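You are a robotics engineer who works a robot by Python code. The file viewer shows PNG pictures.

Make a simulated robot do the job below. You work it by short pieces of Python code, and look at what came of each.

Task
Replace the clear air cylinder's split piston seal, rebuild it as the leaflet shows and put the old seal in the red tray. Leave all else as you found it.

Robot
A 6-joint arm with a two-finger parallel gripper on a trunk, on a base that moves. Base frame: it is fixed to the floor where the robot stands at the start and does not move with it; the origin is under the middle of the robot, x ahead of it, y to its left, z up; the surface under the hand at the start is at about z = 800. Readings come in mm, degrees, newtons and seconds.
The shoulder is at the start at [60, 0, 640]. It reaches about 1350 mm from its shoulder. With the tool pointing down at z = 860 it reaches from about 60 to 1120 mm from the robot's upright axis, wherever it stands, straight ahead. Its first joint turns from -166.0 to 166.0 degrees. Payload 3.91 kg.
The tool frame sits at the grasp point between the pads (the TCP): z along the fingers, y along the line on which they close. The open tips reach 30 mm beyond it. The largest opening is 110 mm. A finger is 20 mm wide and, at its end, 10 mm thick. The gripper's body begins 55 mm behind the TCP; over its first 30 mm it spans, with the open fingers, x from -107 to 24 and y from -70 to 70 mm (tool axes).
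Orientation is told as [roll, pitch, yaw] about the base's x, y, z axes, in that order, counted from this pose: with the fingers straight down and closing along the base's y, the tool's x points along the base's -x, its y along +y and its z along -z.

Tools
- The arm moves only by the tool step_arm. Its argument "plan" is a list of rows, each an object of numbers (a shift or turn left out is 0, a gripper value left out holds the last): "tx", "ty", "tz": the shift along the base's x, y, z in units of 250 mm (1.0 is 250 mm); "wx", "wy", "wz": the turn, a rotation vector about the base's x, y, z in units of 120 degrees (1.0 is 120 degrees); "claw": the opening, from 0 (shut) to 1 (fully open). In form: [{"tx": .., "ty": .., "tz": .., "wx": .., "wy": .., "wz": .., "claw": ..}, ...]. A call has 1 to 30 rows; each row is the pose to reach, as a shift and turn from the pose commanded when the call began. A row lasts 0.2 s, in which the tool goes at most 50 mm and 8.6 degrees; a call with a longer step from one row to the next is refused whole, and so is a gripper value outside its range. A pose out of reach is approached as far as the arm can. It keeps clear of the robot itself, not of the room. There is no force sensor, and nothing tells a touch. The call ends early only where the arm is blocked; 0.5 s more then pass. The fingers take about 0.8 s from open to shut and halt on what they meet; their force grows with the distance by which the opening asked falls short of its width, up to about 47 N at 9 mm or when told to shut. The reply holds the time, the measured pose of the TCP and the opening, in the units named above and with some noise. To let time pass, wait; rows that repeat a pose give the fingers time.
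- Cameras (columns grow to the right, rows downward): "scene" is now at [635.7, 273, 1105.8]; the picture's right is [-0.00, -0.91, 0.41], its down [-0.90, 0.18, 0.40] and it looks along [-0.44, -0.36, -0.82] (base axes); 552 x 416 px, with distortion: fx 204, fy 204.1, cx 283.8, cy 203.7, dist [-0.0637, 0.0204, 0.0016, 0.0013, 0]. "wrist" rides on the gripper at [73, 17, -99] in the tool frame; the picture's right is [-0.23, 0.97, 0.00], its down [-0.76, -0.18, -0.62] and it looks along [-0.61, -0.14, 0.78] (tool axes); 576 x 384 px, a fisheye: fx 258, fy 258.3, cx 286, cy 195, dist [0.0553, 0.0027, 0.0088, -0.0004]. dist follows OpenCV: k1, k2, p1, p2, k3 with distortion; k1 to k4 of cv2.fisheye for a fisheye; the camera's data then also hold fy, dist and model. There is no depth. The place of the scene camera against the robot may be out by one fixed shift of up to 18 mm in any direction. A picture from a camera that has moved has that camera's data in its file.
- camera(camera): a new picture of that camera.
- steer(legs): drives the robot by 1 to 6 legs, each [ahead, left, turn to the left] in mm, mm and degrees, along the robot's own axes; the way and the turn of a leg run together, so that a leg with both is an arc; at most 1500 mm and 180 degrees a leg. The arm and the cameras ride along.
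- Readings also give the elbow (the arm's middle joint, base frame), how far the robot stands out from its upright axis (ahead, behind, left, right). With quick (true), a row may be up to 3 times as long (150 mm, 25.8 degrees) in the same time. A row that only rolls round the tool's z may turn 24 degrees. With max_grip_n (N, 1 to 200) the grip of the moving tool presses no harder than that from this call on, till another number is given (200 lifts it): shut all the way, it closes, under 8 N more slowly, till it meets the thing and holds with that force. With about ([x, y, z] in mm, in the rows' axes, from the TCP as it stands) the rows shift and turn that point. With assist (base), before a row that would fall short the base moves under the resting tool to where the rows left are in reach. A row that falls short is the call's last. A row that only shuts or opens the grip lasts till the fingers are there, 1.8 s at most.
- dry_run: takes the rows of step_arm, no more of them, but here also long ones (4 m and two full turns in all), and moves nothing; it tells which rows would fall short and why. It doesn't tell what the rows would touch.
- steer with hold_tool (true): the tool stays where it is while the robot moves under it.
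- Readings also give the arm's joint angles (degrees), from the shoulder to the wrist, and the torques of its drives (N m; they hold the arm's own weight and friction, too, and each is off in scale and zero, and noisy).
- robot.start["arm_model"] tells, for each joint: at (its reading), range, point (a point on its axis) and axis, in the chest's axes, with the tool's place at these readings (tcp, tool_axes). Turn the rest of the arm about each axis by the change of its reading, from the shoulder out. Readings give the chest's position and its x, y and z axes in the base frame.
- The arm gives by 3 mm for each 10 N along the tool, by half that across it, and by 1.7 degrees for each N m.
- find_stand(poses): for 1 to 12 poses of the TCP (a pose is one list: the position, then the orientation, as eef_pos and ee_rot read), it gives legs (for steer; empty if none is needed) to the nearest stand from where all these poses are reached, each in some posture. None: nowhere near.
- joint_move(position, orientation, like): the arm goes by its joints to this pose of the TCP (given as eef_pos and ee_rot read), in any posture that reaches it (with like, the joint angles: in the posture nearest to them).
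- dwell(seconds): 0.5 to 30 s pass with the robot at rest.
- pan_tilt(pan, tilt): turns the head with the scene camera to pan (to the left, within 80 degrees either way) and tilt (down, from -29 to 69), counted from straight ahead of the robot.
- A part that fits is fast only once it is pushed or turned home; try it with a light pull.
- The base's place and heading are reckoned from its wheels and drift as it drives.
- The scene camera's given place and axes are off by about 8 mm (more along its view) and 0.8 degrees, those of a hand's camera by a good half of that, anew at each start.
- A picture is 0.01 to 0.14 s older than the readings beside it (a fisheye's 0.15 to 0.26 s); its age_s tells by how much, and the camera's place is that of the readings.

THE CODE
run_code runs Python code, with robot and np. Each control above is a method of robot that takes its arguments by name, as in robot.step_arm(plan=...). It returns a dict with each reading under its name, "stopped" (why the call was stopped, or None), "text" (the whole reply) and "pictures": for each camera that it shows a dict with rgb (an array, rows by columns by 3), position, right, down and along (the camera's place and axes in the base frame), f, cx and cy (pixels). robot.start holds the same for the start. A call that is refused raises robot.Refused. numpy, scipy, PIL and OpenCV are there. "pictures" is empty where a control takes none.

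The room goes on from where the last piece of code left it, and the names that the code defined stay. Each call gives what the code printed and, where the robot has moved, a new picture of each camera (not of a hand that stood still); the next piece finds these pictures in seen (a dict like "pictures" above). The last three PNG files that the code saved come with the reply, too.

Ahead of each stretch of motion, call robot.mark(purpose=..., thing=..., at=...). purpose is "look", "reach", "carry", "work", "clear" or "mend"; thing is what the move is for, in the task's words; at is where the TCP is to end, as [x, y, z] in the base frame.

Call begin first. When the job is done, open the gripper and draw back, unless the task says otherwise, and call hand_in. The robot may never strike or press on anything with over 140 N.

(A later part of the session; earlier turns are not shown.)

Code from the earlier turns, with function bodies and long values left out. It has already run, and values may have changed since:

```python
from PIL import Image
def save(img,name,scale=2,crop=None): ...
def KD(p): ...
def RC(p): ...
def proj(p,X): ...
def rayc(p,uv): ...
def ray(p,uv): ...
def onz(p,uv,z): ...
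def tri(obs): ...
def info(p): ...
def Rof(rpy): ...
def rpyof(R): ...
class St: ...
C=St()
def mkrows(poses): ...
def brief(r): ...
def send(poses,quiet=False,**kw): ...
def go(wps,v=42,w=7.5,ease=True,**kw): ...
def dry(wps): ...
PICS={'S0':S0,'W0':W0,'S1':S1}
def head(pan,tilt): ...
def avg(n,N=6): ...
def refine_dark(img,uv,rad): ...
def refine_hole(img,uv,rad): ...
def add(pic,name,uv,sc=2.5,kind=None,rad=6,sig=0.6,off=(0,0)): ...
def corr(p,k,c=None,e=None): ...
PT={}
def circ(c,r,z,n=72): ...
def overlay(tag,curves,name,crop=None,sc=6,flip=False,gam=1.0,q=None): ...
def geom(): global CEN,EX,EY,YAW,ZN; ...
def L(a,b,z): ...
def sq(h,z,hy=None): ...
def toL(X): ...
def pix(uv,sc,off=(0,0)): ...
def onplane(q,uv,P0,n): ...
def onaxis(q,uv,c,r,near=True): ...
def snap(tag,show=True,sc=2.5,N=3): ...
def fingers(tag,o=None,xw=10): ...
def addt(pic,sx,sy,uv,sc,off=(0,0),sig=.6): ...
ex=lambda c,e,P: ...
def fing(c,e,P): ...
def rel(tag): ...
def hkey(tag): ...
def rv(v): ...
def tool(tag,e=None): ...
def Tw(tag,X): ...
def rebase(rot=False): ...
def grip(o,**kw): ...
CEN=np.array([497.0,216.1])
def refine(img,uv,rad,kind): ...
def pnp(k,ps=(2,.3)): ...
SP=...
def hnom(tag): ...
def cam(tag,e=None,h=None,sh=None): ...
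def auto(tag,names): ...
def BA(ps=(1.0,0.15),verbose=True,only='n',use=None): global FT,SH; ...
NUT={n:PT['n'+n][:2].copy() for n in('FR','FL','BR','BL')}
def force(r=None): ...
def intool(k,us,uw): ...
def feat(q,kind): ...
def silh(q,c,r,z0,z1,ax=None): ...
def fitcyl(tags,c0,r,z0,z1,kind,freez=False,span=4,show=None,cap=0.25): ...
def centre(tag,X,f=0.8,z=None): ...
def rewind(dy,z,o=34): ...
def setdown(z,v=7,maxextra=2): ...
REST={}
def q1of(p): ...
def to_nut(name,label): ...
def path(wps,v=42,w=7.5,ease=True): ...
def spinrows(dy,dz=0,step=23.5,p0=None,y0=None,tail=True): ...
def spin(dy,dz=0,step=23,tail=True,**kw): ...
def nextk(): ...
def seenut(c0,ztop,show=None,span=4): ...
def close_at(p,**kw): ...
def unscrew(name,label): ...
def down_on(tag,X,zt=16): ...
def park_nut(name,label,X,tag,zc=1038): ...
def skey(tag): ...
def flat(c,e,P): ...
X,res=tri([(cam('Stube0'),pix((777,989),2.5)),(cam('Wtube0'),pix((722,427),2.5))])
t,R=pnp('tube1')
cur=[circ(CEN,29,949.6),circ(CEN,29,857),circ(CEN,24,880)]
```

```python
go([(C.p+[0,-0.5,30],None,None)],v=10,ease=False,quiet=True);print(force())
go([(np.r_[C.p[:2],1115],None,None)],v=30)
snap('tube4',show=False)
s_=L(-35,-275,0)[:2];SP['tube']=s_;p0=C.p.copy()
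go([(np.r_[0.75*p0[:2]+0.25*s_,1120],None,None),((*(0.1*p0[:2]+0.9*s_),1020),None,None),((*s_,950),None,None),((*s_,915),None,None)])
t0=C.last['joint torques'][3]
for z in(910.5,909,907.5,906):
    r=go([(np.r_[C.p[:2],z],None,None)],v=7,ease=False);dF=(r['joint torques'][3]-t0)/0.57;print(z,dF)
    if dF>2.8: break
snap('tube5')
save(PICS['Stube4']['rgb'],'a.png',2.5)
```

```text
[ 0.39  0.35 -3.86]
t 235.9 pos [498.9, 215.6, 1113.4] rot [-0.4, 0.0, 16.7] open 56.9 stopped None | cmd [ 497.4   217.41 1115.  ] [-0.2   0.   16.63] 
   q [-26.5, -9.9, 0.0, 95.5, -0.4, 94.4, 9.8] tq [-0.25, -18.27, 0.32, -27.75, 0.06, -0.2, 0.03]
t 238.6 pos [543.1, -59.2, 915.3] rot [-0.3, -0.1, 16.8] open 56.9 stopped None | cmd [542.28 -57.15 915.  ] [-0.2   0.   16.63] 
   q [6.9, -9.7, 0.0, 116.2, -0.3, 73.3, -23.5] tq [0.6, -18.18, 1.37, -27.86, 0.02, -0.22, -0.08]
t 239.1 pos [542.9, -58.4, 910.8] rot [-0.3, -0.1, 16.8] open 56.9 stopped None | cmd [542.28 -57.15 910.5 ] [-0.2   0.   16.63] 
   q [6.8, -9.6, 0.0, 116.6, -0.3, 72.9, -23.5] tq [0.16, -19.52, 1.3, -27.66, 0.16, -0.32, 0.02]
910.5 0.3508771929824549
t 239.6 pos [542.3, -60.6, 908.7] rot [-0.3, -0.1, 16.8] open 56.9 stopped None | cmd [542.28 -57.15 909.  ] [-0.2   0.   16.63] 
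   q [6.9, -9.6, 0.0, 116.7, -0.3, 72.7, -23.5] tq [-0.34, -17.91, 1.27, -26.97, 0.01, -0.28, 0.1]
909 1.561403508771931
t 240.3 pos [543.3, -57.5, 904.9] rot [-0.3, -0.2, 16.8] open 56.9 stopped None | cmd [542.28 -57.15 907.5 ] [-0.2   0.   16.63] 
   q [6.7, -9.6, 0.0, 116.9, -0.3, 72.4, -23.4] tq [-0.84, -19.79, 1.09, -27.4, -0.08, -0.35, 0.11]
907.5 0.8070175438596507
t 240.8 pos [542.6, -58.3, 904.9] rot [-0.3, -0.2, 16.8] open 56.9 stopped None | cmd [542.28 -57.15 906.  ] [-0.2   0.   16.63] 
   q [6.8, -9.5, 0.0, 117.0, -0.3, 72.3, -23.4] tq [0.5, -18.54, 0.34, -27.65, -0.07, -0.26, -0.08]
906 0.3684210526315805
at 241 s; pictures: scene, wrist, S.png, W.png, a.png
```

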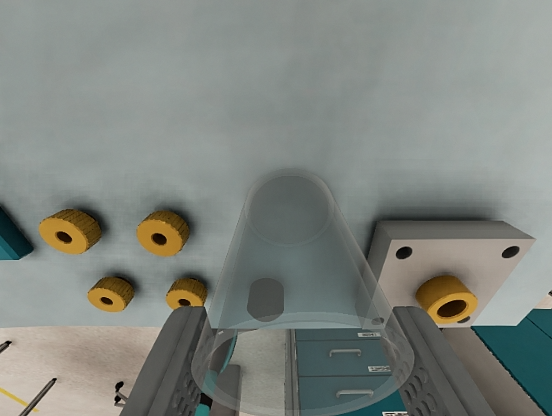

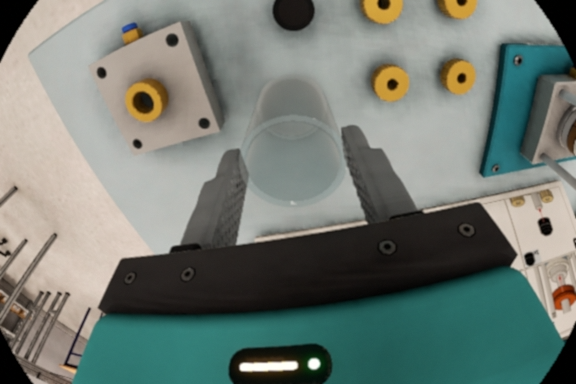

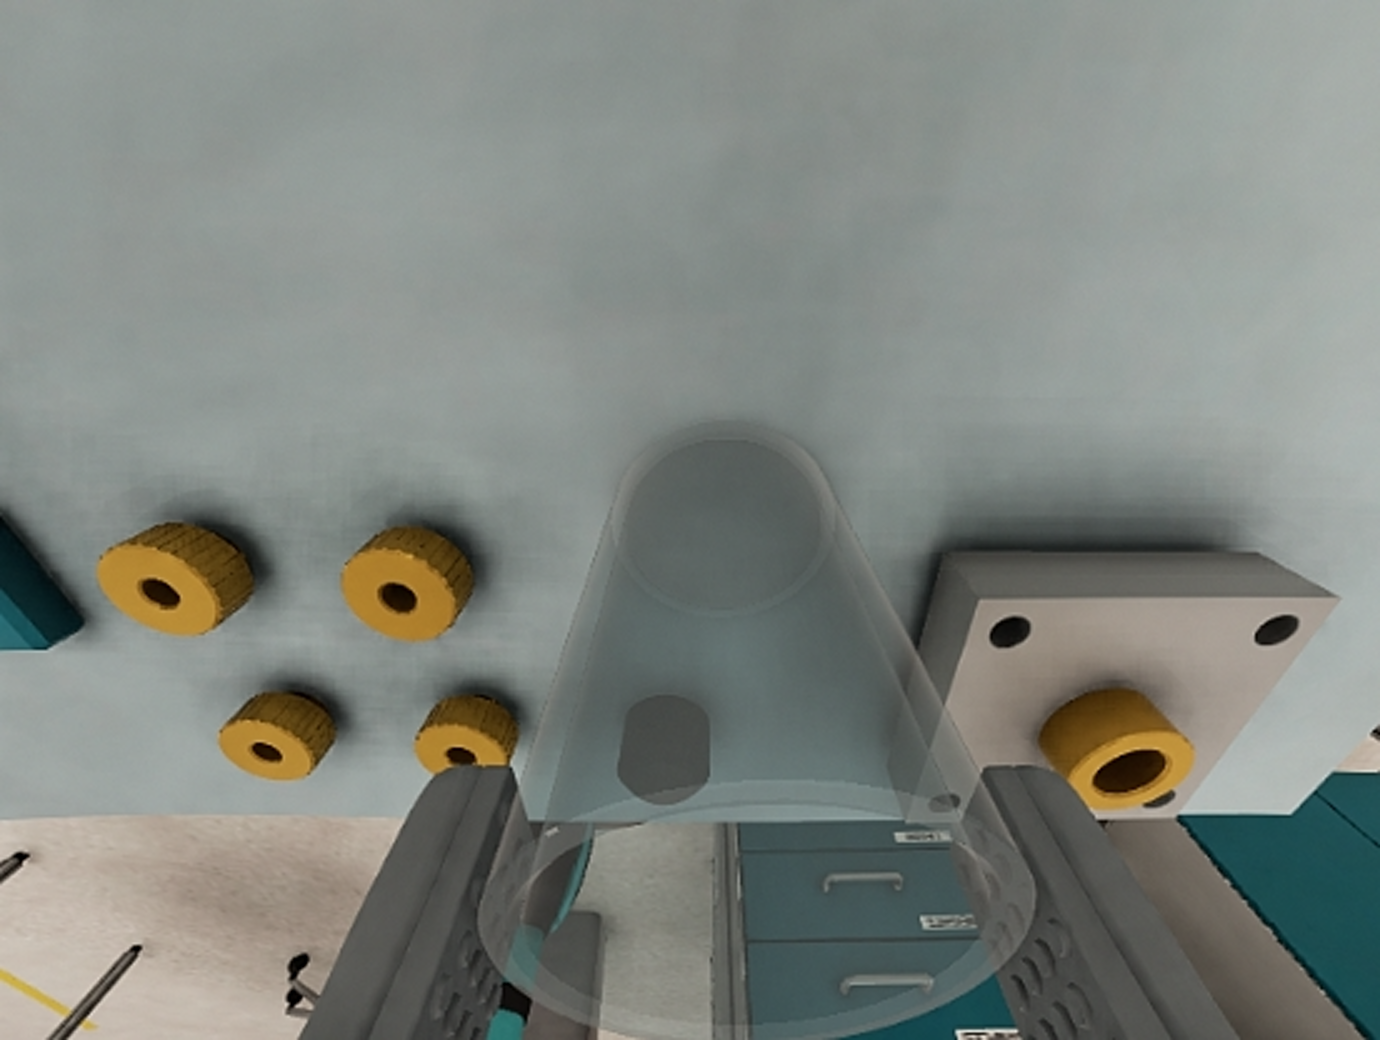

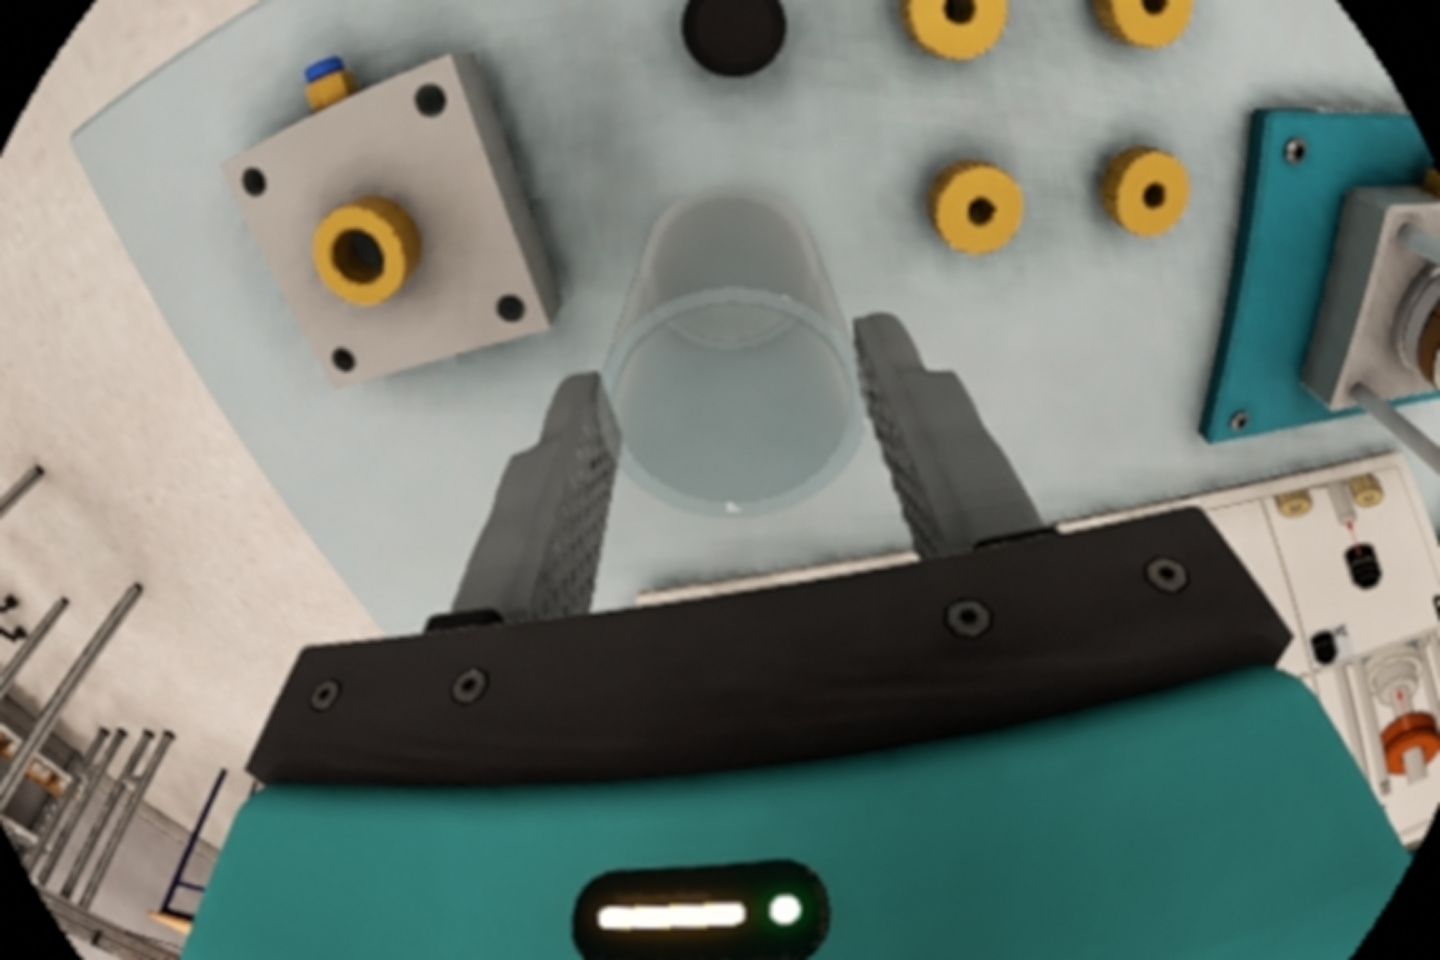

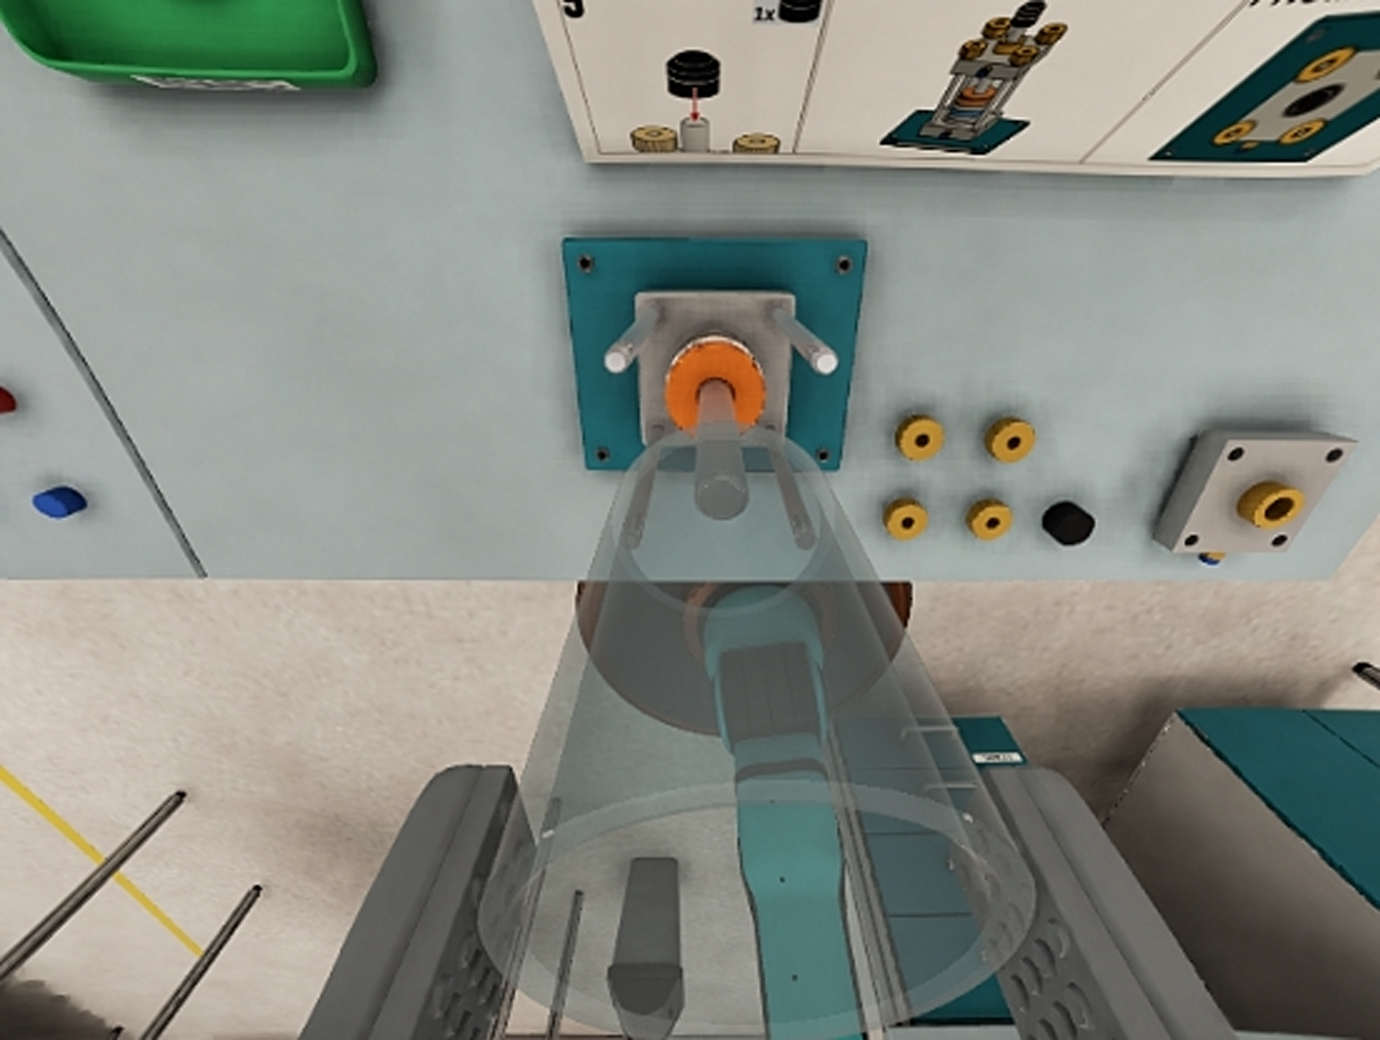

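```python
add('Stube5','pFL',(266,751));add('Stube5','pBR',(398,596));add('Wtube5','pBR',(981,211));add('Wtube5','pFR',(959,9));auto('Wtube5',['sFR','sBR'])
t,R=pnp('tube5')
for zb in(104,106,108,110):
    ims=[]
    cs=[Tw('Wtube5',circ((0,0),r_,zb)) for r_ in(29,25)]
    a_=overlay('Stube5',cs,'a.png',(235,160,345,255),4);b_=overlay('Wtube5',cs,'a.png',(240,60,350,155),4)
    globals()['im%d'%zb]=np.vstack([a_,b_])
Image.fromarray(np.hstack([im104,im106,im108,im110])).save('a.png')
```

```text
tube5 seen [542.09 -59.08 904.61] [ 0.03 -0.22 16.76] read [542.6 -58.3 904.9] [-0.3 -0.2 16.8] cmd [542.28 -57.15 906.  ] | SpFL:0.4 SpBR:0.2 WpBR:0.2 WpFR:0.9 WsFR:0.3 WsBR:0.2
at 241 s; pictures: a.png
```

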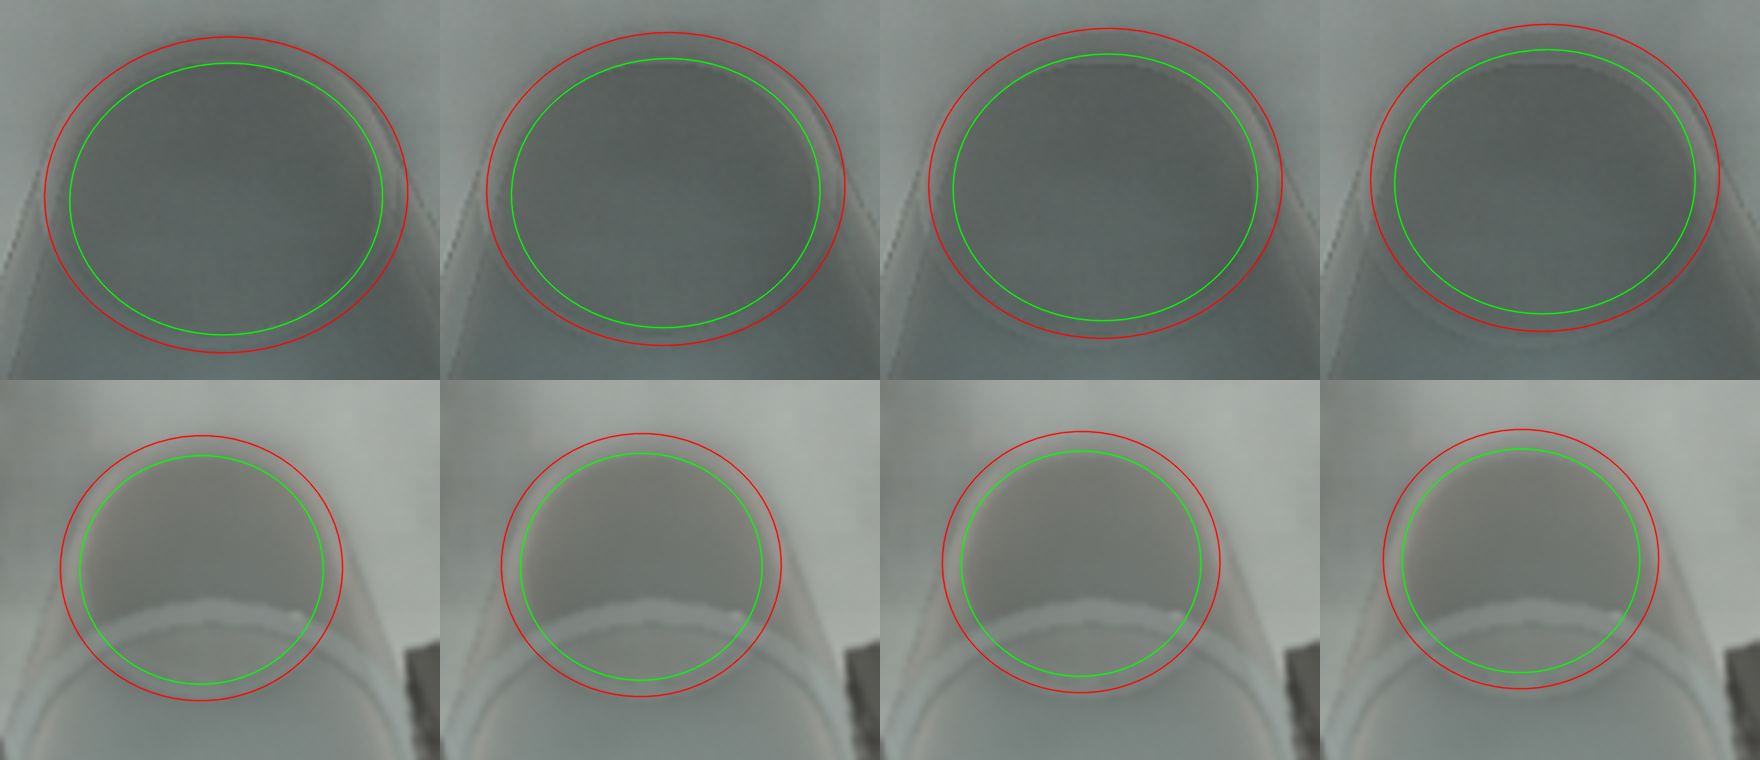

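```python
r=go([(C.p+[0,0,-1.5],None,None)],ease=False);print((r['joint torques'][3]-t0)/0.57)
robot.mark(purpose="clear",thing="clear tube",at=[*s_,960])
grip(72)
REST['tube']=(C.p.copy(),C.yaw,np.array(C.last['eef_pos']))
snap('tube6',show=False)
cs=[Tw('Wtube6',circ((0,0),r_,z_)) for r_,z_ in((29,104),(25,104),(29,16.4),(25,16.4))]
overlay('Stube6',cs,'a.png',(170,140,430,416),4)
# reach test for the slanted grip between the tie rods
TH=58.0
def ringpose(c,zlow,az,th=None,dx=0):
    """TCP pose that puts the fingertips' lower corner at c (shifted dx along the approach), height zlow"""
    th=TH if th is None else th
    R=Rof([0,-th,az]);h=np.array([np.cos(np.radians(az)),np.sin(np.radians(az)),0])
    return np.r_[c[:2],zlow]+dx*h-R@np.array([10,0,30.]),(0,-th,az)
for az in(YAW-45,YAW+45):
    p,e=ringpose(CEN,848,az);print(az,p);dry([(p+[0,0,150],e,None),(p,e,None)])
for ab in((-110,160),(-110,250)):
    p,e=ringpose(L(*ab,0),801,YAW-10);print(p);dry([(p+[0,0,150],e,None),(p,e,None)])
```

```text
t 241.2 pos [542.5, -58.8, 904.6] rot [-0.3, -0.2, 16.8] open 56.9 stopped None | cmd [542.28 -57.15 904.5 ] [-0.2   0.   16.63] 
   q [6.9, -9.5, 0.0, 117.1, -0.3, 72.2, -23.5] tq [0.08, -18.45, 0.23, -26.05, -0.27, -0.31, 0.0]
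3.175438596491226
t 241.8 pos [543.1, -58.8, 903.2] rot [-0.3, -0.2, 16.8] open 72.1 stopped None | cmd [542.28 -57.15 904.5 ] [-0.2   0.   16.63] 
   q [6.9, -9.5, 0.0, 117.2, -0.3, 72.1, -23.6] tq [-0.23, -19.72, 0.51, -27.11, -0.09, 0.0, 0.12]
-28.373434668522567 [479.41 225.94 872.38]
every row is in reach
61.62656533147744 [487.56 198.65 872.38]
every row is in reach
[325.94 335.88 825.38]
every row is in reach
[300.19 422.12 825.38]
every row is in reach
at 242 s; pictures: scene, wrist, a.png
```

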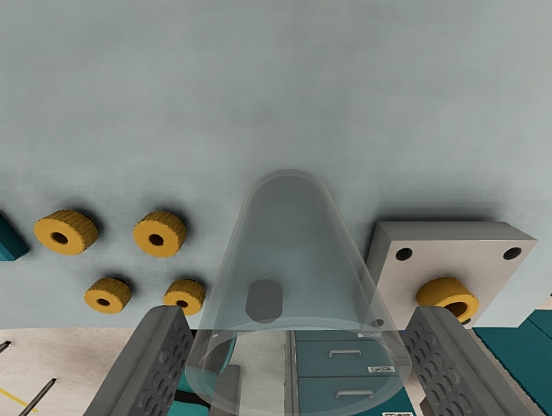

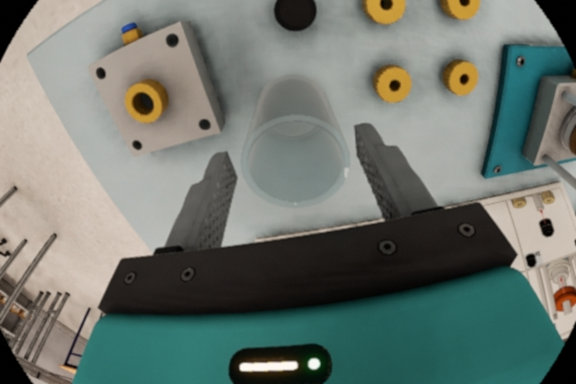

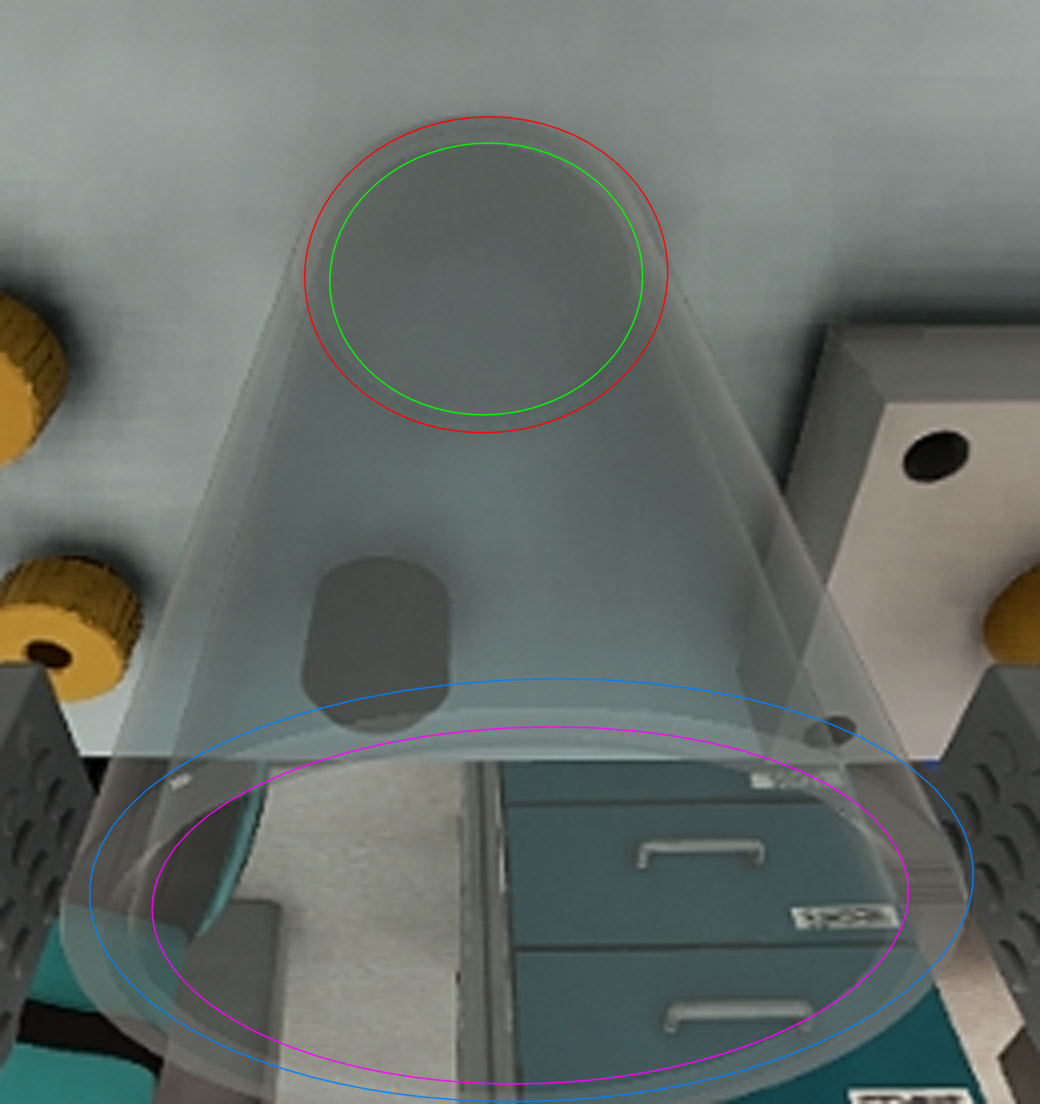

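```python
q=cam('Wtube5');t,R=tool('Wtube5')
for uv in[(305,647),(700,597),(1198,506)]:
    X=onplane(q,pix(uv,2.5),t-55*R[:,2],R[:,2]);print('rail edge at z=-55',(X-t)@R)
for x_ in(16,18,20,22,24):
    print(x_,[((onplane(q,pix(uv,2.5),t+x_*R[:,0],R[:,0])-t)@R).round(1) for uv in[(305,647),(1198,506),(248,770),(1292,635),(262,788),(1280,668),(700,768)]])
q=cam('Wtube0')
for z in(803,806,809,812): print(z,toL(onz(q,pix((1152,461),2.5),z)),toL(onz(cam('S1'),pix((843,465),2.5),z)),toL(onz(cam('S24'),pix((823,820),2.5),z)))
for uv,uw in[((718,405),(1170,232)),((943,333),(968,308)),((990,548),(903,152)),((758,571),(1130,52))]:
    X,res=tri([(cam('S1'),pix(uv,2.5)),(cam('W0'),pix(uw,2.5))]);print('tray corner',toL(X),res)
```

```text
rail edge at z=-55 [ 22.08 -54.83 -55.  ]
rail edge at z=-55 [ 22.27  -0.51 -55.  ]
rail edge at z=-55 [ 21.77  55.38 -55.  ]
16 [array([ 16. , -63.1, -49.4]), array([ 16. ,  60.4, -49.7]), array([ 16. , -62.9, -70.4]), array([ 16. ,  60.4, -70.4]), array([ 16. , -58.6, -72.9]), array([ 16. ,  56.7, -73.5]), array([ 16. ,  -1.8, -71.4])]
18 [array([ 18. , -60.4, -51.3]), array([ 18. ,  58.7, -51.6]), array([ 18. , -60.2, -71.5]), array([ 18. ,  58.7, -71.5]), array([ 18. , -56.1, -73.9]), array([ 18. ,  55.1, -74.5]), array([ 18. ,  -1.3, -72.4])]
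20 [array([ 20. , -57.7, -53.1]), array([ 20. ,  56.9, -53.4]), array([ 20. , -57.5, -72.5]), array([ 20. ,  56.9, -72.5]), array([ 20. , -53.5, -74.8]), array([ 20. ,  53.5, -75.5]), array([ 20. ,  -0.8, -73.5])]
22 [array([ 22. , -54.9, -54.9]), array([ 22. ,  55.2, -55.2]), array([ 22. , -54.8, -73.6]), array([ 22. ,  55.2, -73.6]), array([ 22. , -51. , -75.8]), array([ 22. ,  51.9, -76.4]), array([ 22. ,  -0.3, -74.5])]
24 [array([ 24. , -52.2, -56.8]), array([ 24. ,  53.4, -57. ]), array([ 24. , -52. , -74.7]), array([ 24. ,  53.4, -74.7]), array([ 24. , -48.4, -76.8]), array([ 24. ,  50.3, -77.4]), array([ 24. ,   0.2, -75.6])]
803 [205.73 250.46 803.  ] [199.03 246.82 803.  ] [207.13 251.39 803.  ]
806 [202.94 248.09 806.  ] [199.22 245.63 806.  ] [203.22 247.95 806.  ]
809 [200.15 245.71 809.  ] [199.41 244.43 809.  ] [199.31 244.52 809.  ]
812 [197.36 243.34 812.  ] [199.59 243.23 812.  ] [195.4  241.08 812.  ]
tray corner [255.08 314.7  826.  ] [array([-0.9,  0.1]), array([-0.9, -0. ])]
tray corner [258.51 175.32 806.55] [array([ 0., -0.]), array([ 0., -0.])]
tray corner [143.31 170.2  821.11] [array([-0.2,  0. ]), array([-0.2,  0.1])]
tray corner [140.32 315.09 822.98] [array([-1. ,  0.1]), array([-1.2,  0.1])]
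at 242 s; pictures: none, as the robot has not moved
```

```python
TH=62.0;AZ=YAW-45
HD=np.array([np.cos(np.radians(AZ)),np.sin(np.radians(AZ)),0]);HL=np.array([-HD[1],HD[0],0])
p,e=ringpose(CEN,872,AZ,dx=-80);pg,_=ringpose(CEN,868,AZ)
wps=[(np.r_[C.p[:2],955],None,None),(L(-110,-120,1045),(0,-18,8),None),(L(-130,40,1030),(0,-42,-12),None),(p+[0,0,35]-10*HD,(0,-59,AZ+2),None),(p,e,57)]
dry(wps+[(pg,e,None)])
robot.mark(purpose="reach",thing="orange piston cap",at=list(pg))
go(wps);print(C.last['stands out'],C.last['elbow'])
snap('or0')
```

```text
Traceback (most recent call last):
  File "code53", line 6, in <module>
    dry(wps+[(pg,e,None)])
    ~~~^^^^^^^^^^^^^^^^^^^
  File "code5", line 52, in dry
    ps=[(np.array(p,float),Rof(e),None) for p,e,o in wps]
                           ~~~^^^
  File "code5", line 5, in Rof
    def Rof(rpy): return Rot.from_euler('xyz',rpy,degrees=True).as_matrix()@R0
                         ~~~~~~~~~~~~~~^^^^^^^^^^^^^^^^^^^^^^^^
ValueError: Expected `angles` to be at most 2-dimensional with width equal to number of axes specified, got () for shape
at 242 s; pictures: none, as the robot has not moved
```

```python
dry(wps[1:]+[(pg,e,None)])
robot.mark(purpose="reach",thing="orange piston cap",at=[float(v) for v in pg])
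go(wps);print(C.last['stands out'],C.last['elbow'])
snap('or0')
```

```text
every row is in reach
t 246.1 pos [407.7, 263.7, 893.7] rot [-0.3, -62.2, -27.9] open 57.7 stopped None | cmd [407.57 264.75 894.91] [  0.   -62.   -28.37] 
   q [-61.8, -14.1, 0.0, 134.4, -65.5, 76.6, 117.3] tq [-0.01, -11.04, 1.39, -25.82, -1.59, 0.7, 0.0]
[453.0, 305.0, 415.0, 305.0] [12.4, -86.6, 1227.3]
at 246 s; pictures: scene, wrist, S.png, W.png
```

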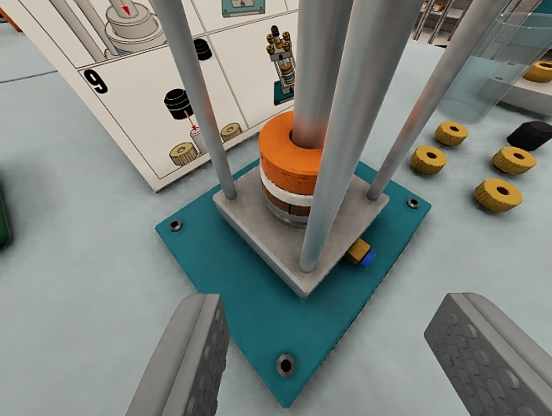

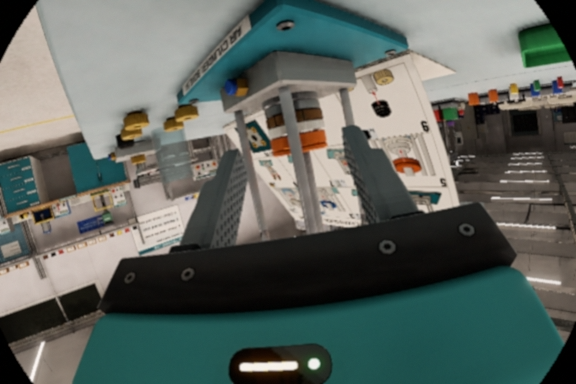

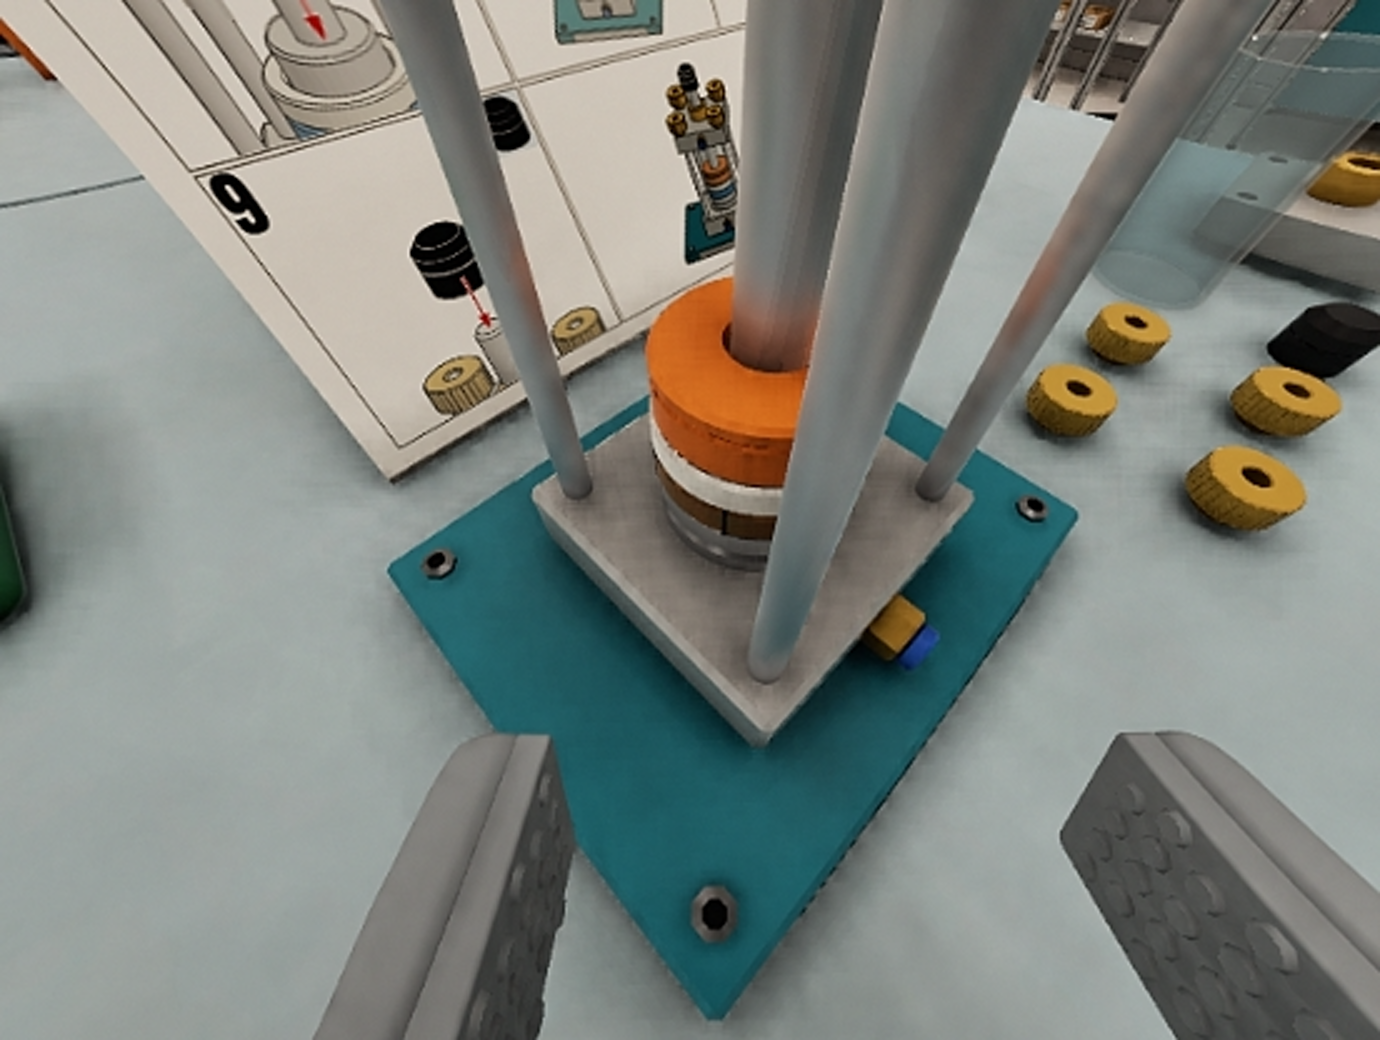

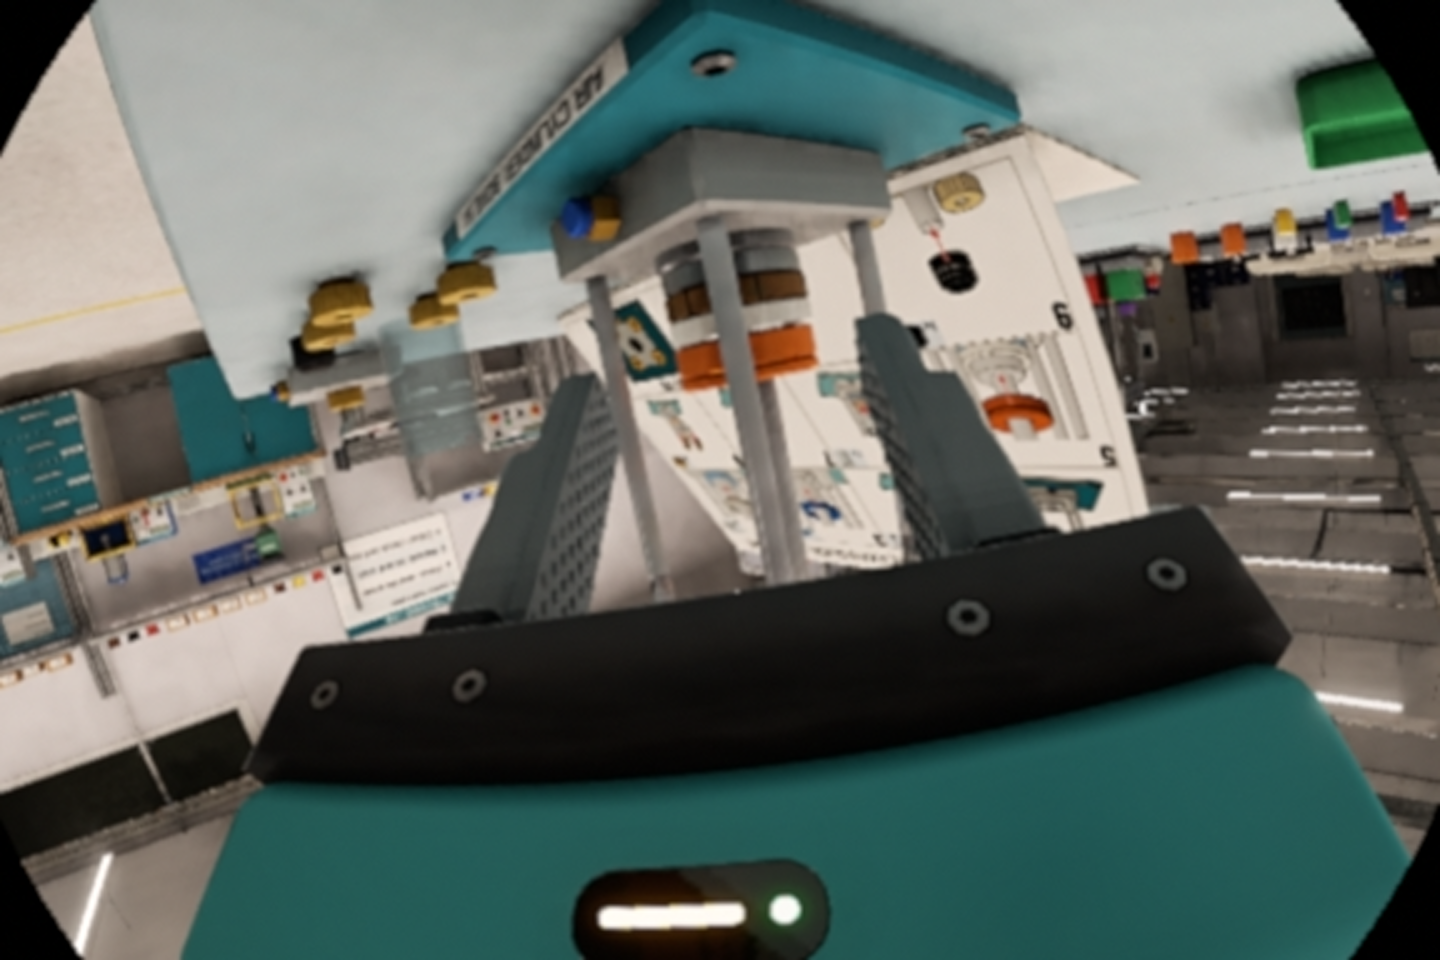

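```python
add('Sor0','sFL',(714,914),kind='s',rad=14);add('Sor0','sBL',(438,562),kind='s',rad=9);add('Sor0','sFR',(1032,508),kind='s',rad=8)
add('Sor0','pFL',(1257,477));add('Sor0','pFR',(1293,390));add('Sor0','pBR',(1136,322))
add('Wor0','sFL',(714,65),sig=.8);add('Wor0','sBL',(977,134),sig=1)
t,R=pnp('or0')
q=cam('Sor0')
for nm,uv in[('orange top',(740,431)),('or/white',(735,484)),('white/brown',(730,511)),('brown/flange',(728,536)),('flange bottom',(726,553)),('spigot bottom',(726,566))]: print(nm,toL(onaxis(q,pix(uv,2.5),CEN,24)))
cur=[circ(CEN,24,z) for z in(880.5,865,857,849,841)]+[circ(CEN,24.7,835),sq(43,835)]
overlay('Sor0',cur,'a.png',(200,100,400,310),6)
overlay('Wor0',cur,'b.png',(210,40,370,170),9,flip=True)
save(PICS['Wor0']['rgb'][::-1,::-1],'c.png',12,(576-345,384-165,576-245,384-80))
```

```text
or0 seen [407.54 263.49 893.36] [ -0.39 -62.14 -27.99] read [407.7 263.7 893.7] [ -0.3 -62.2 -27.9] cmd [407.57 264.75 894.91] | SsFL:0.3 SsBL:0.2 SsFR:0.2 SpFL:0.6 SpFR:1.2 SpBR:0.7 WsFL:1.5 WsBL:1.1
orange top [-10.92  21.37 881.24]
or/white [-10.8   21.43 866.92]
white/brown [-10.27  21.69 857.7 ]
brown/flange [-10.23  21.71 848.04]
flange bottom [-10.06  21.79 840.47]
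spigot bottom [-10.26  21.7  834.31]
at 246 s; pictures: a.png, b.png, c.png
```

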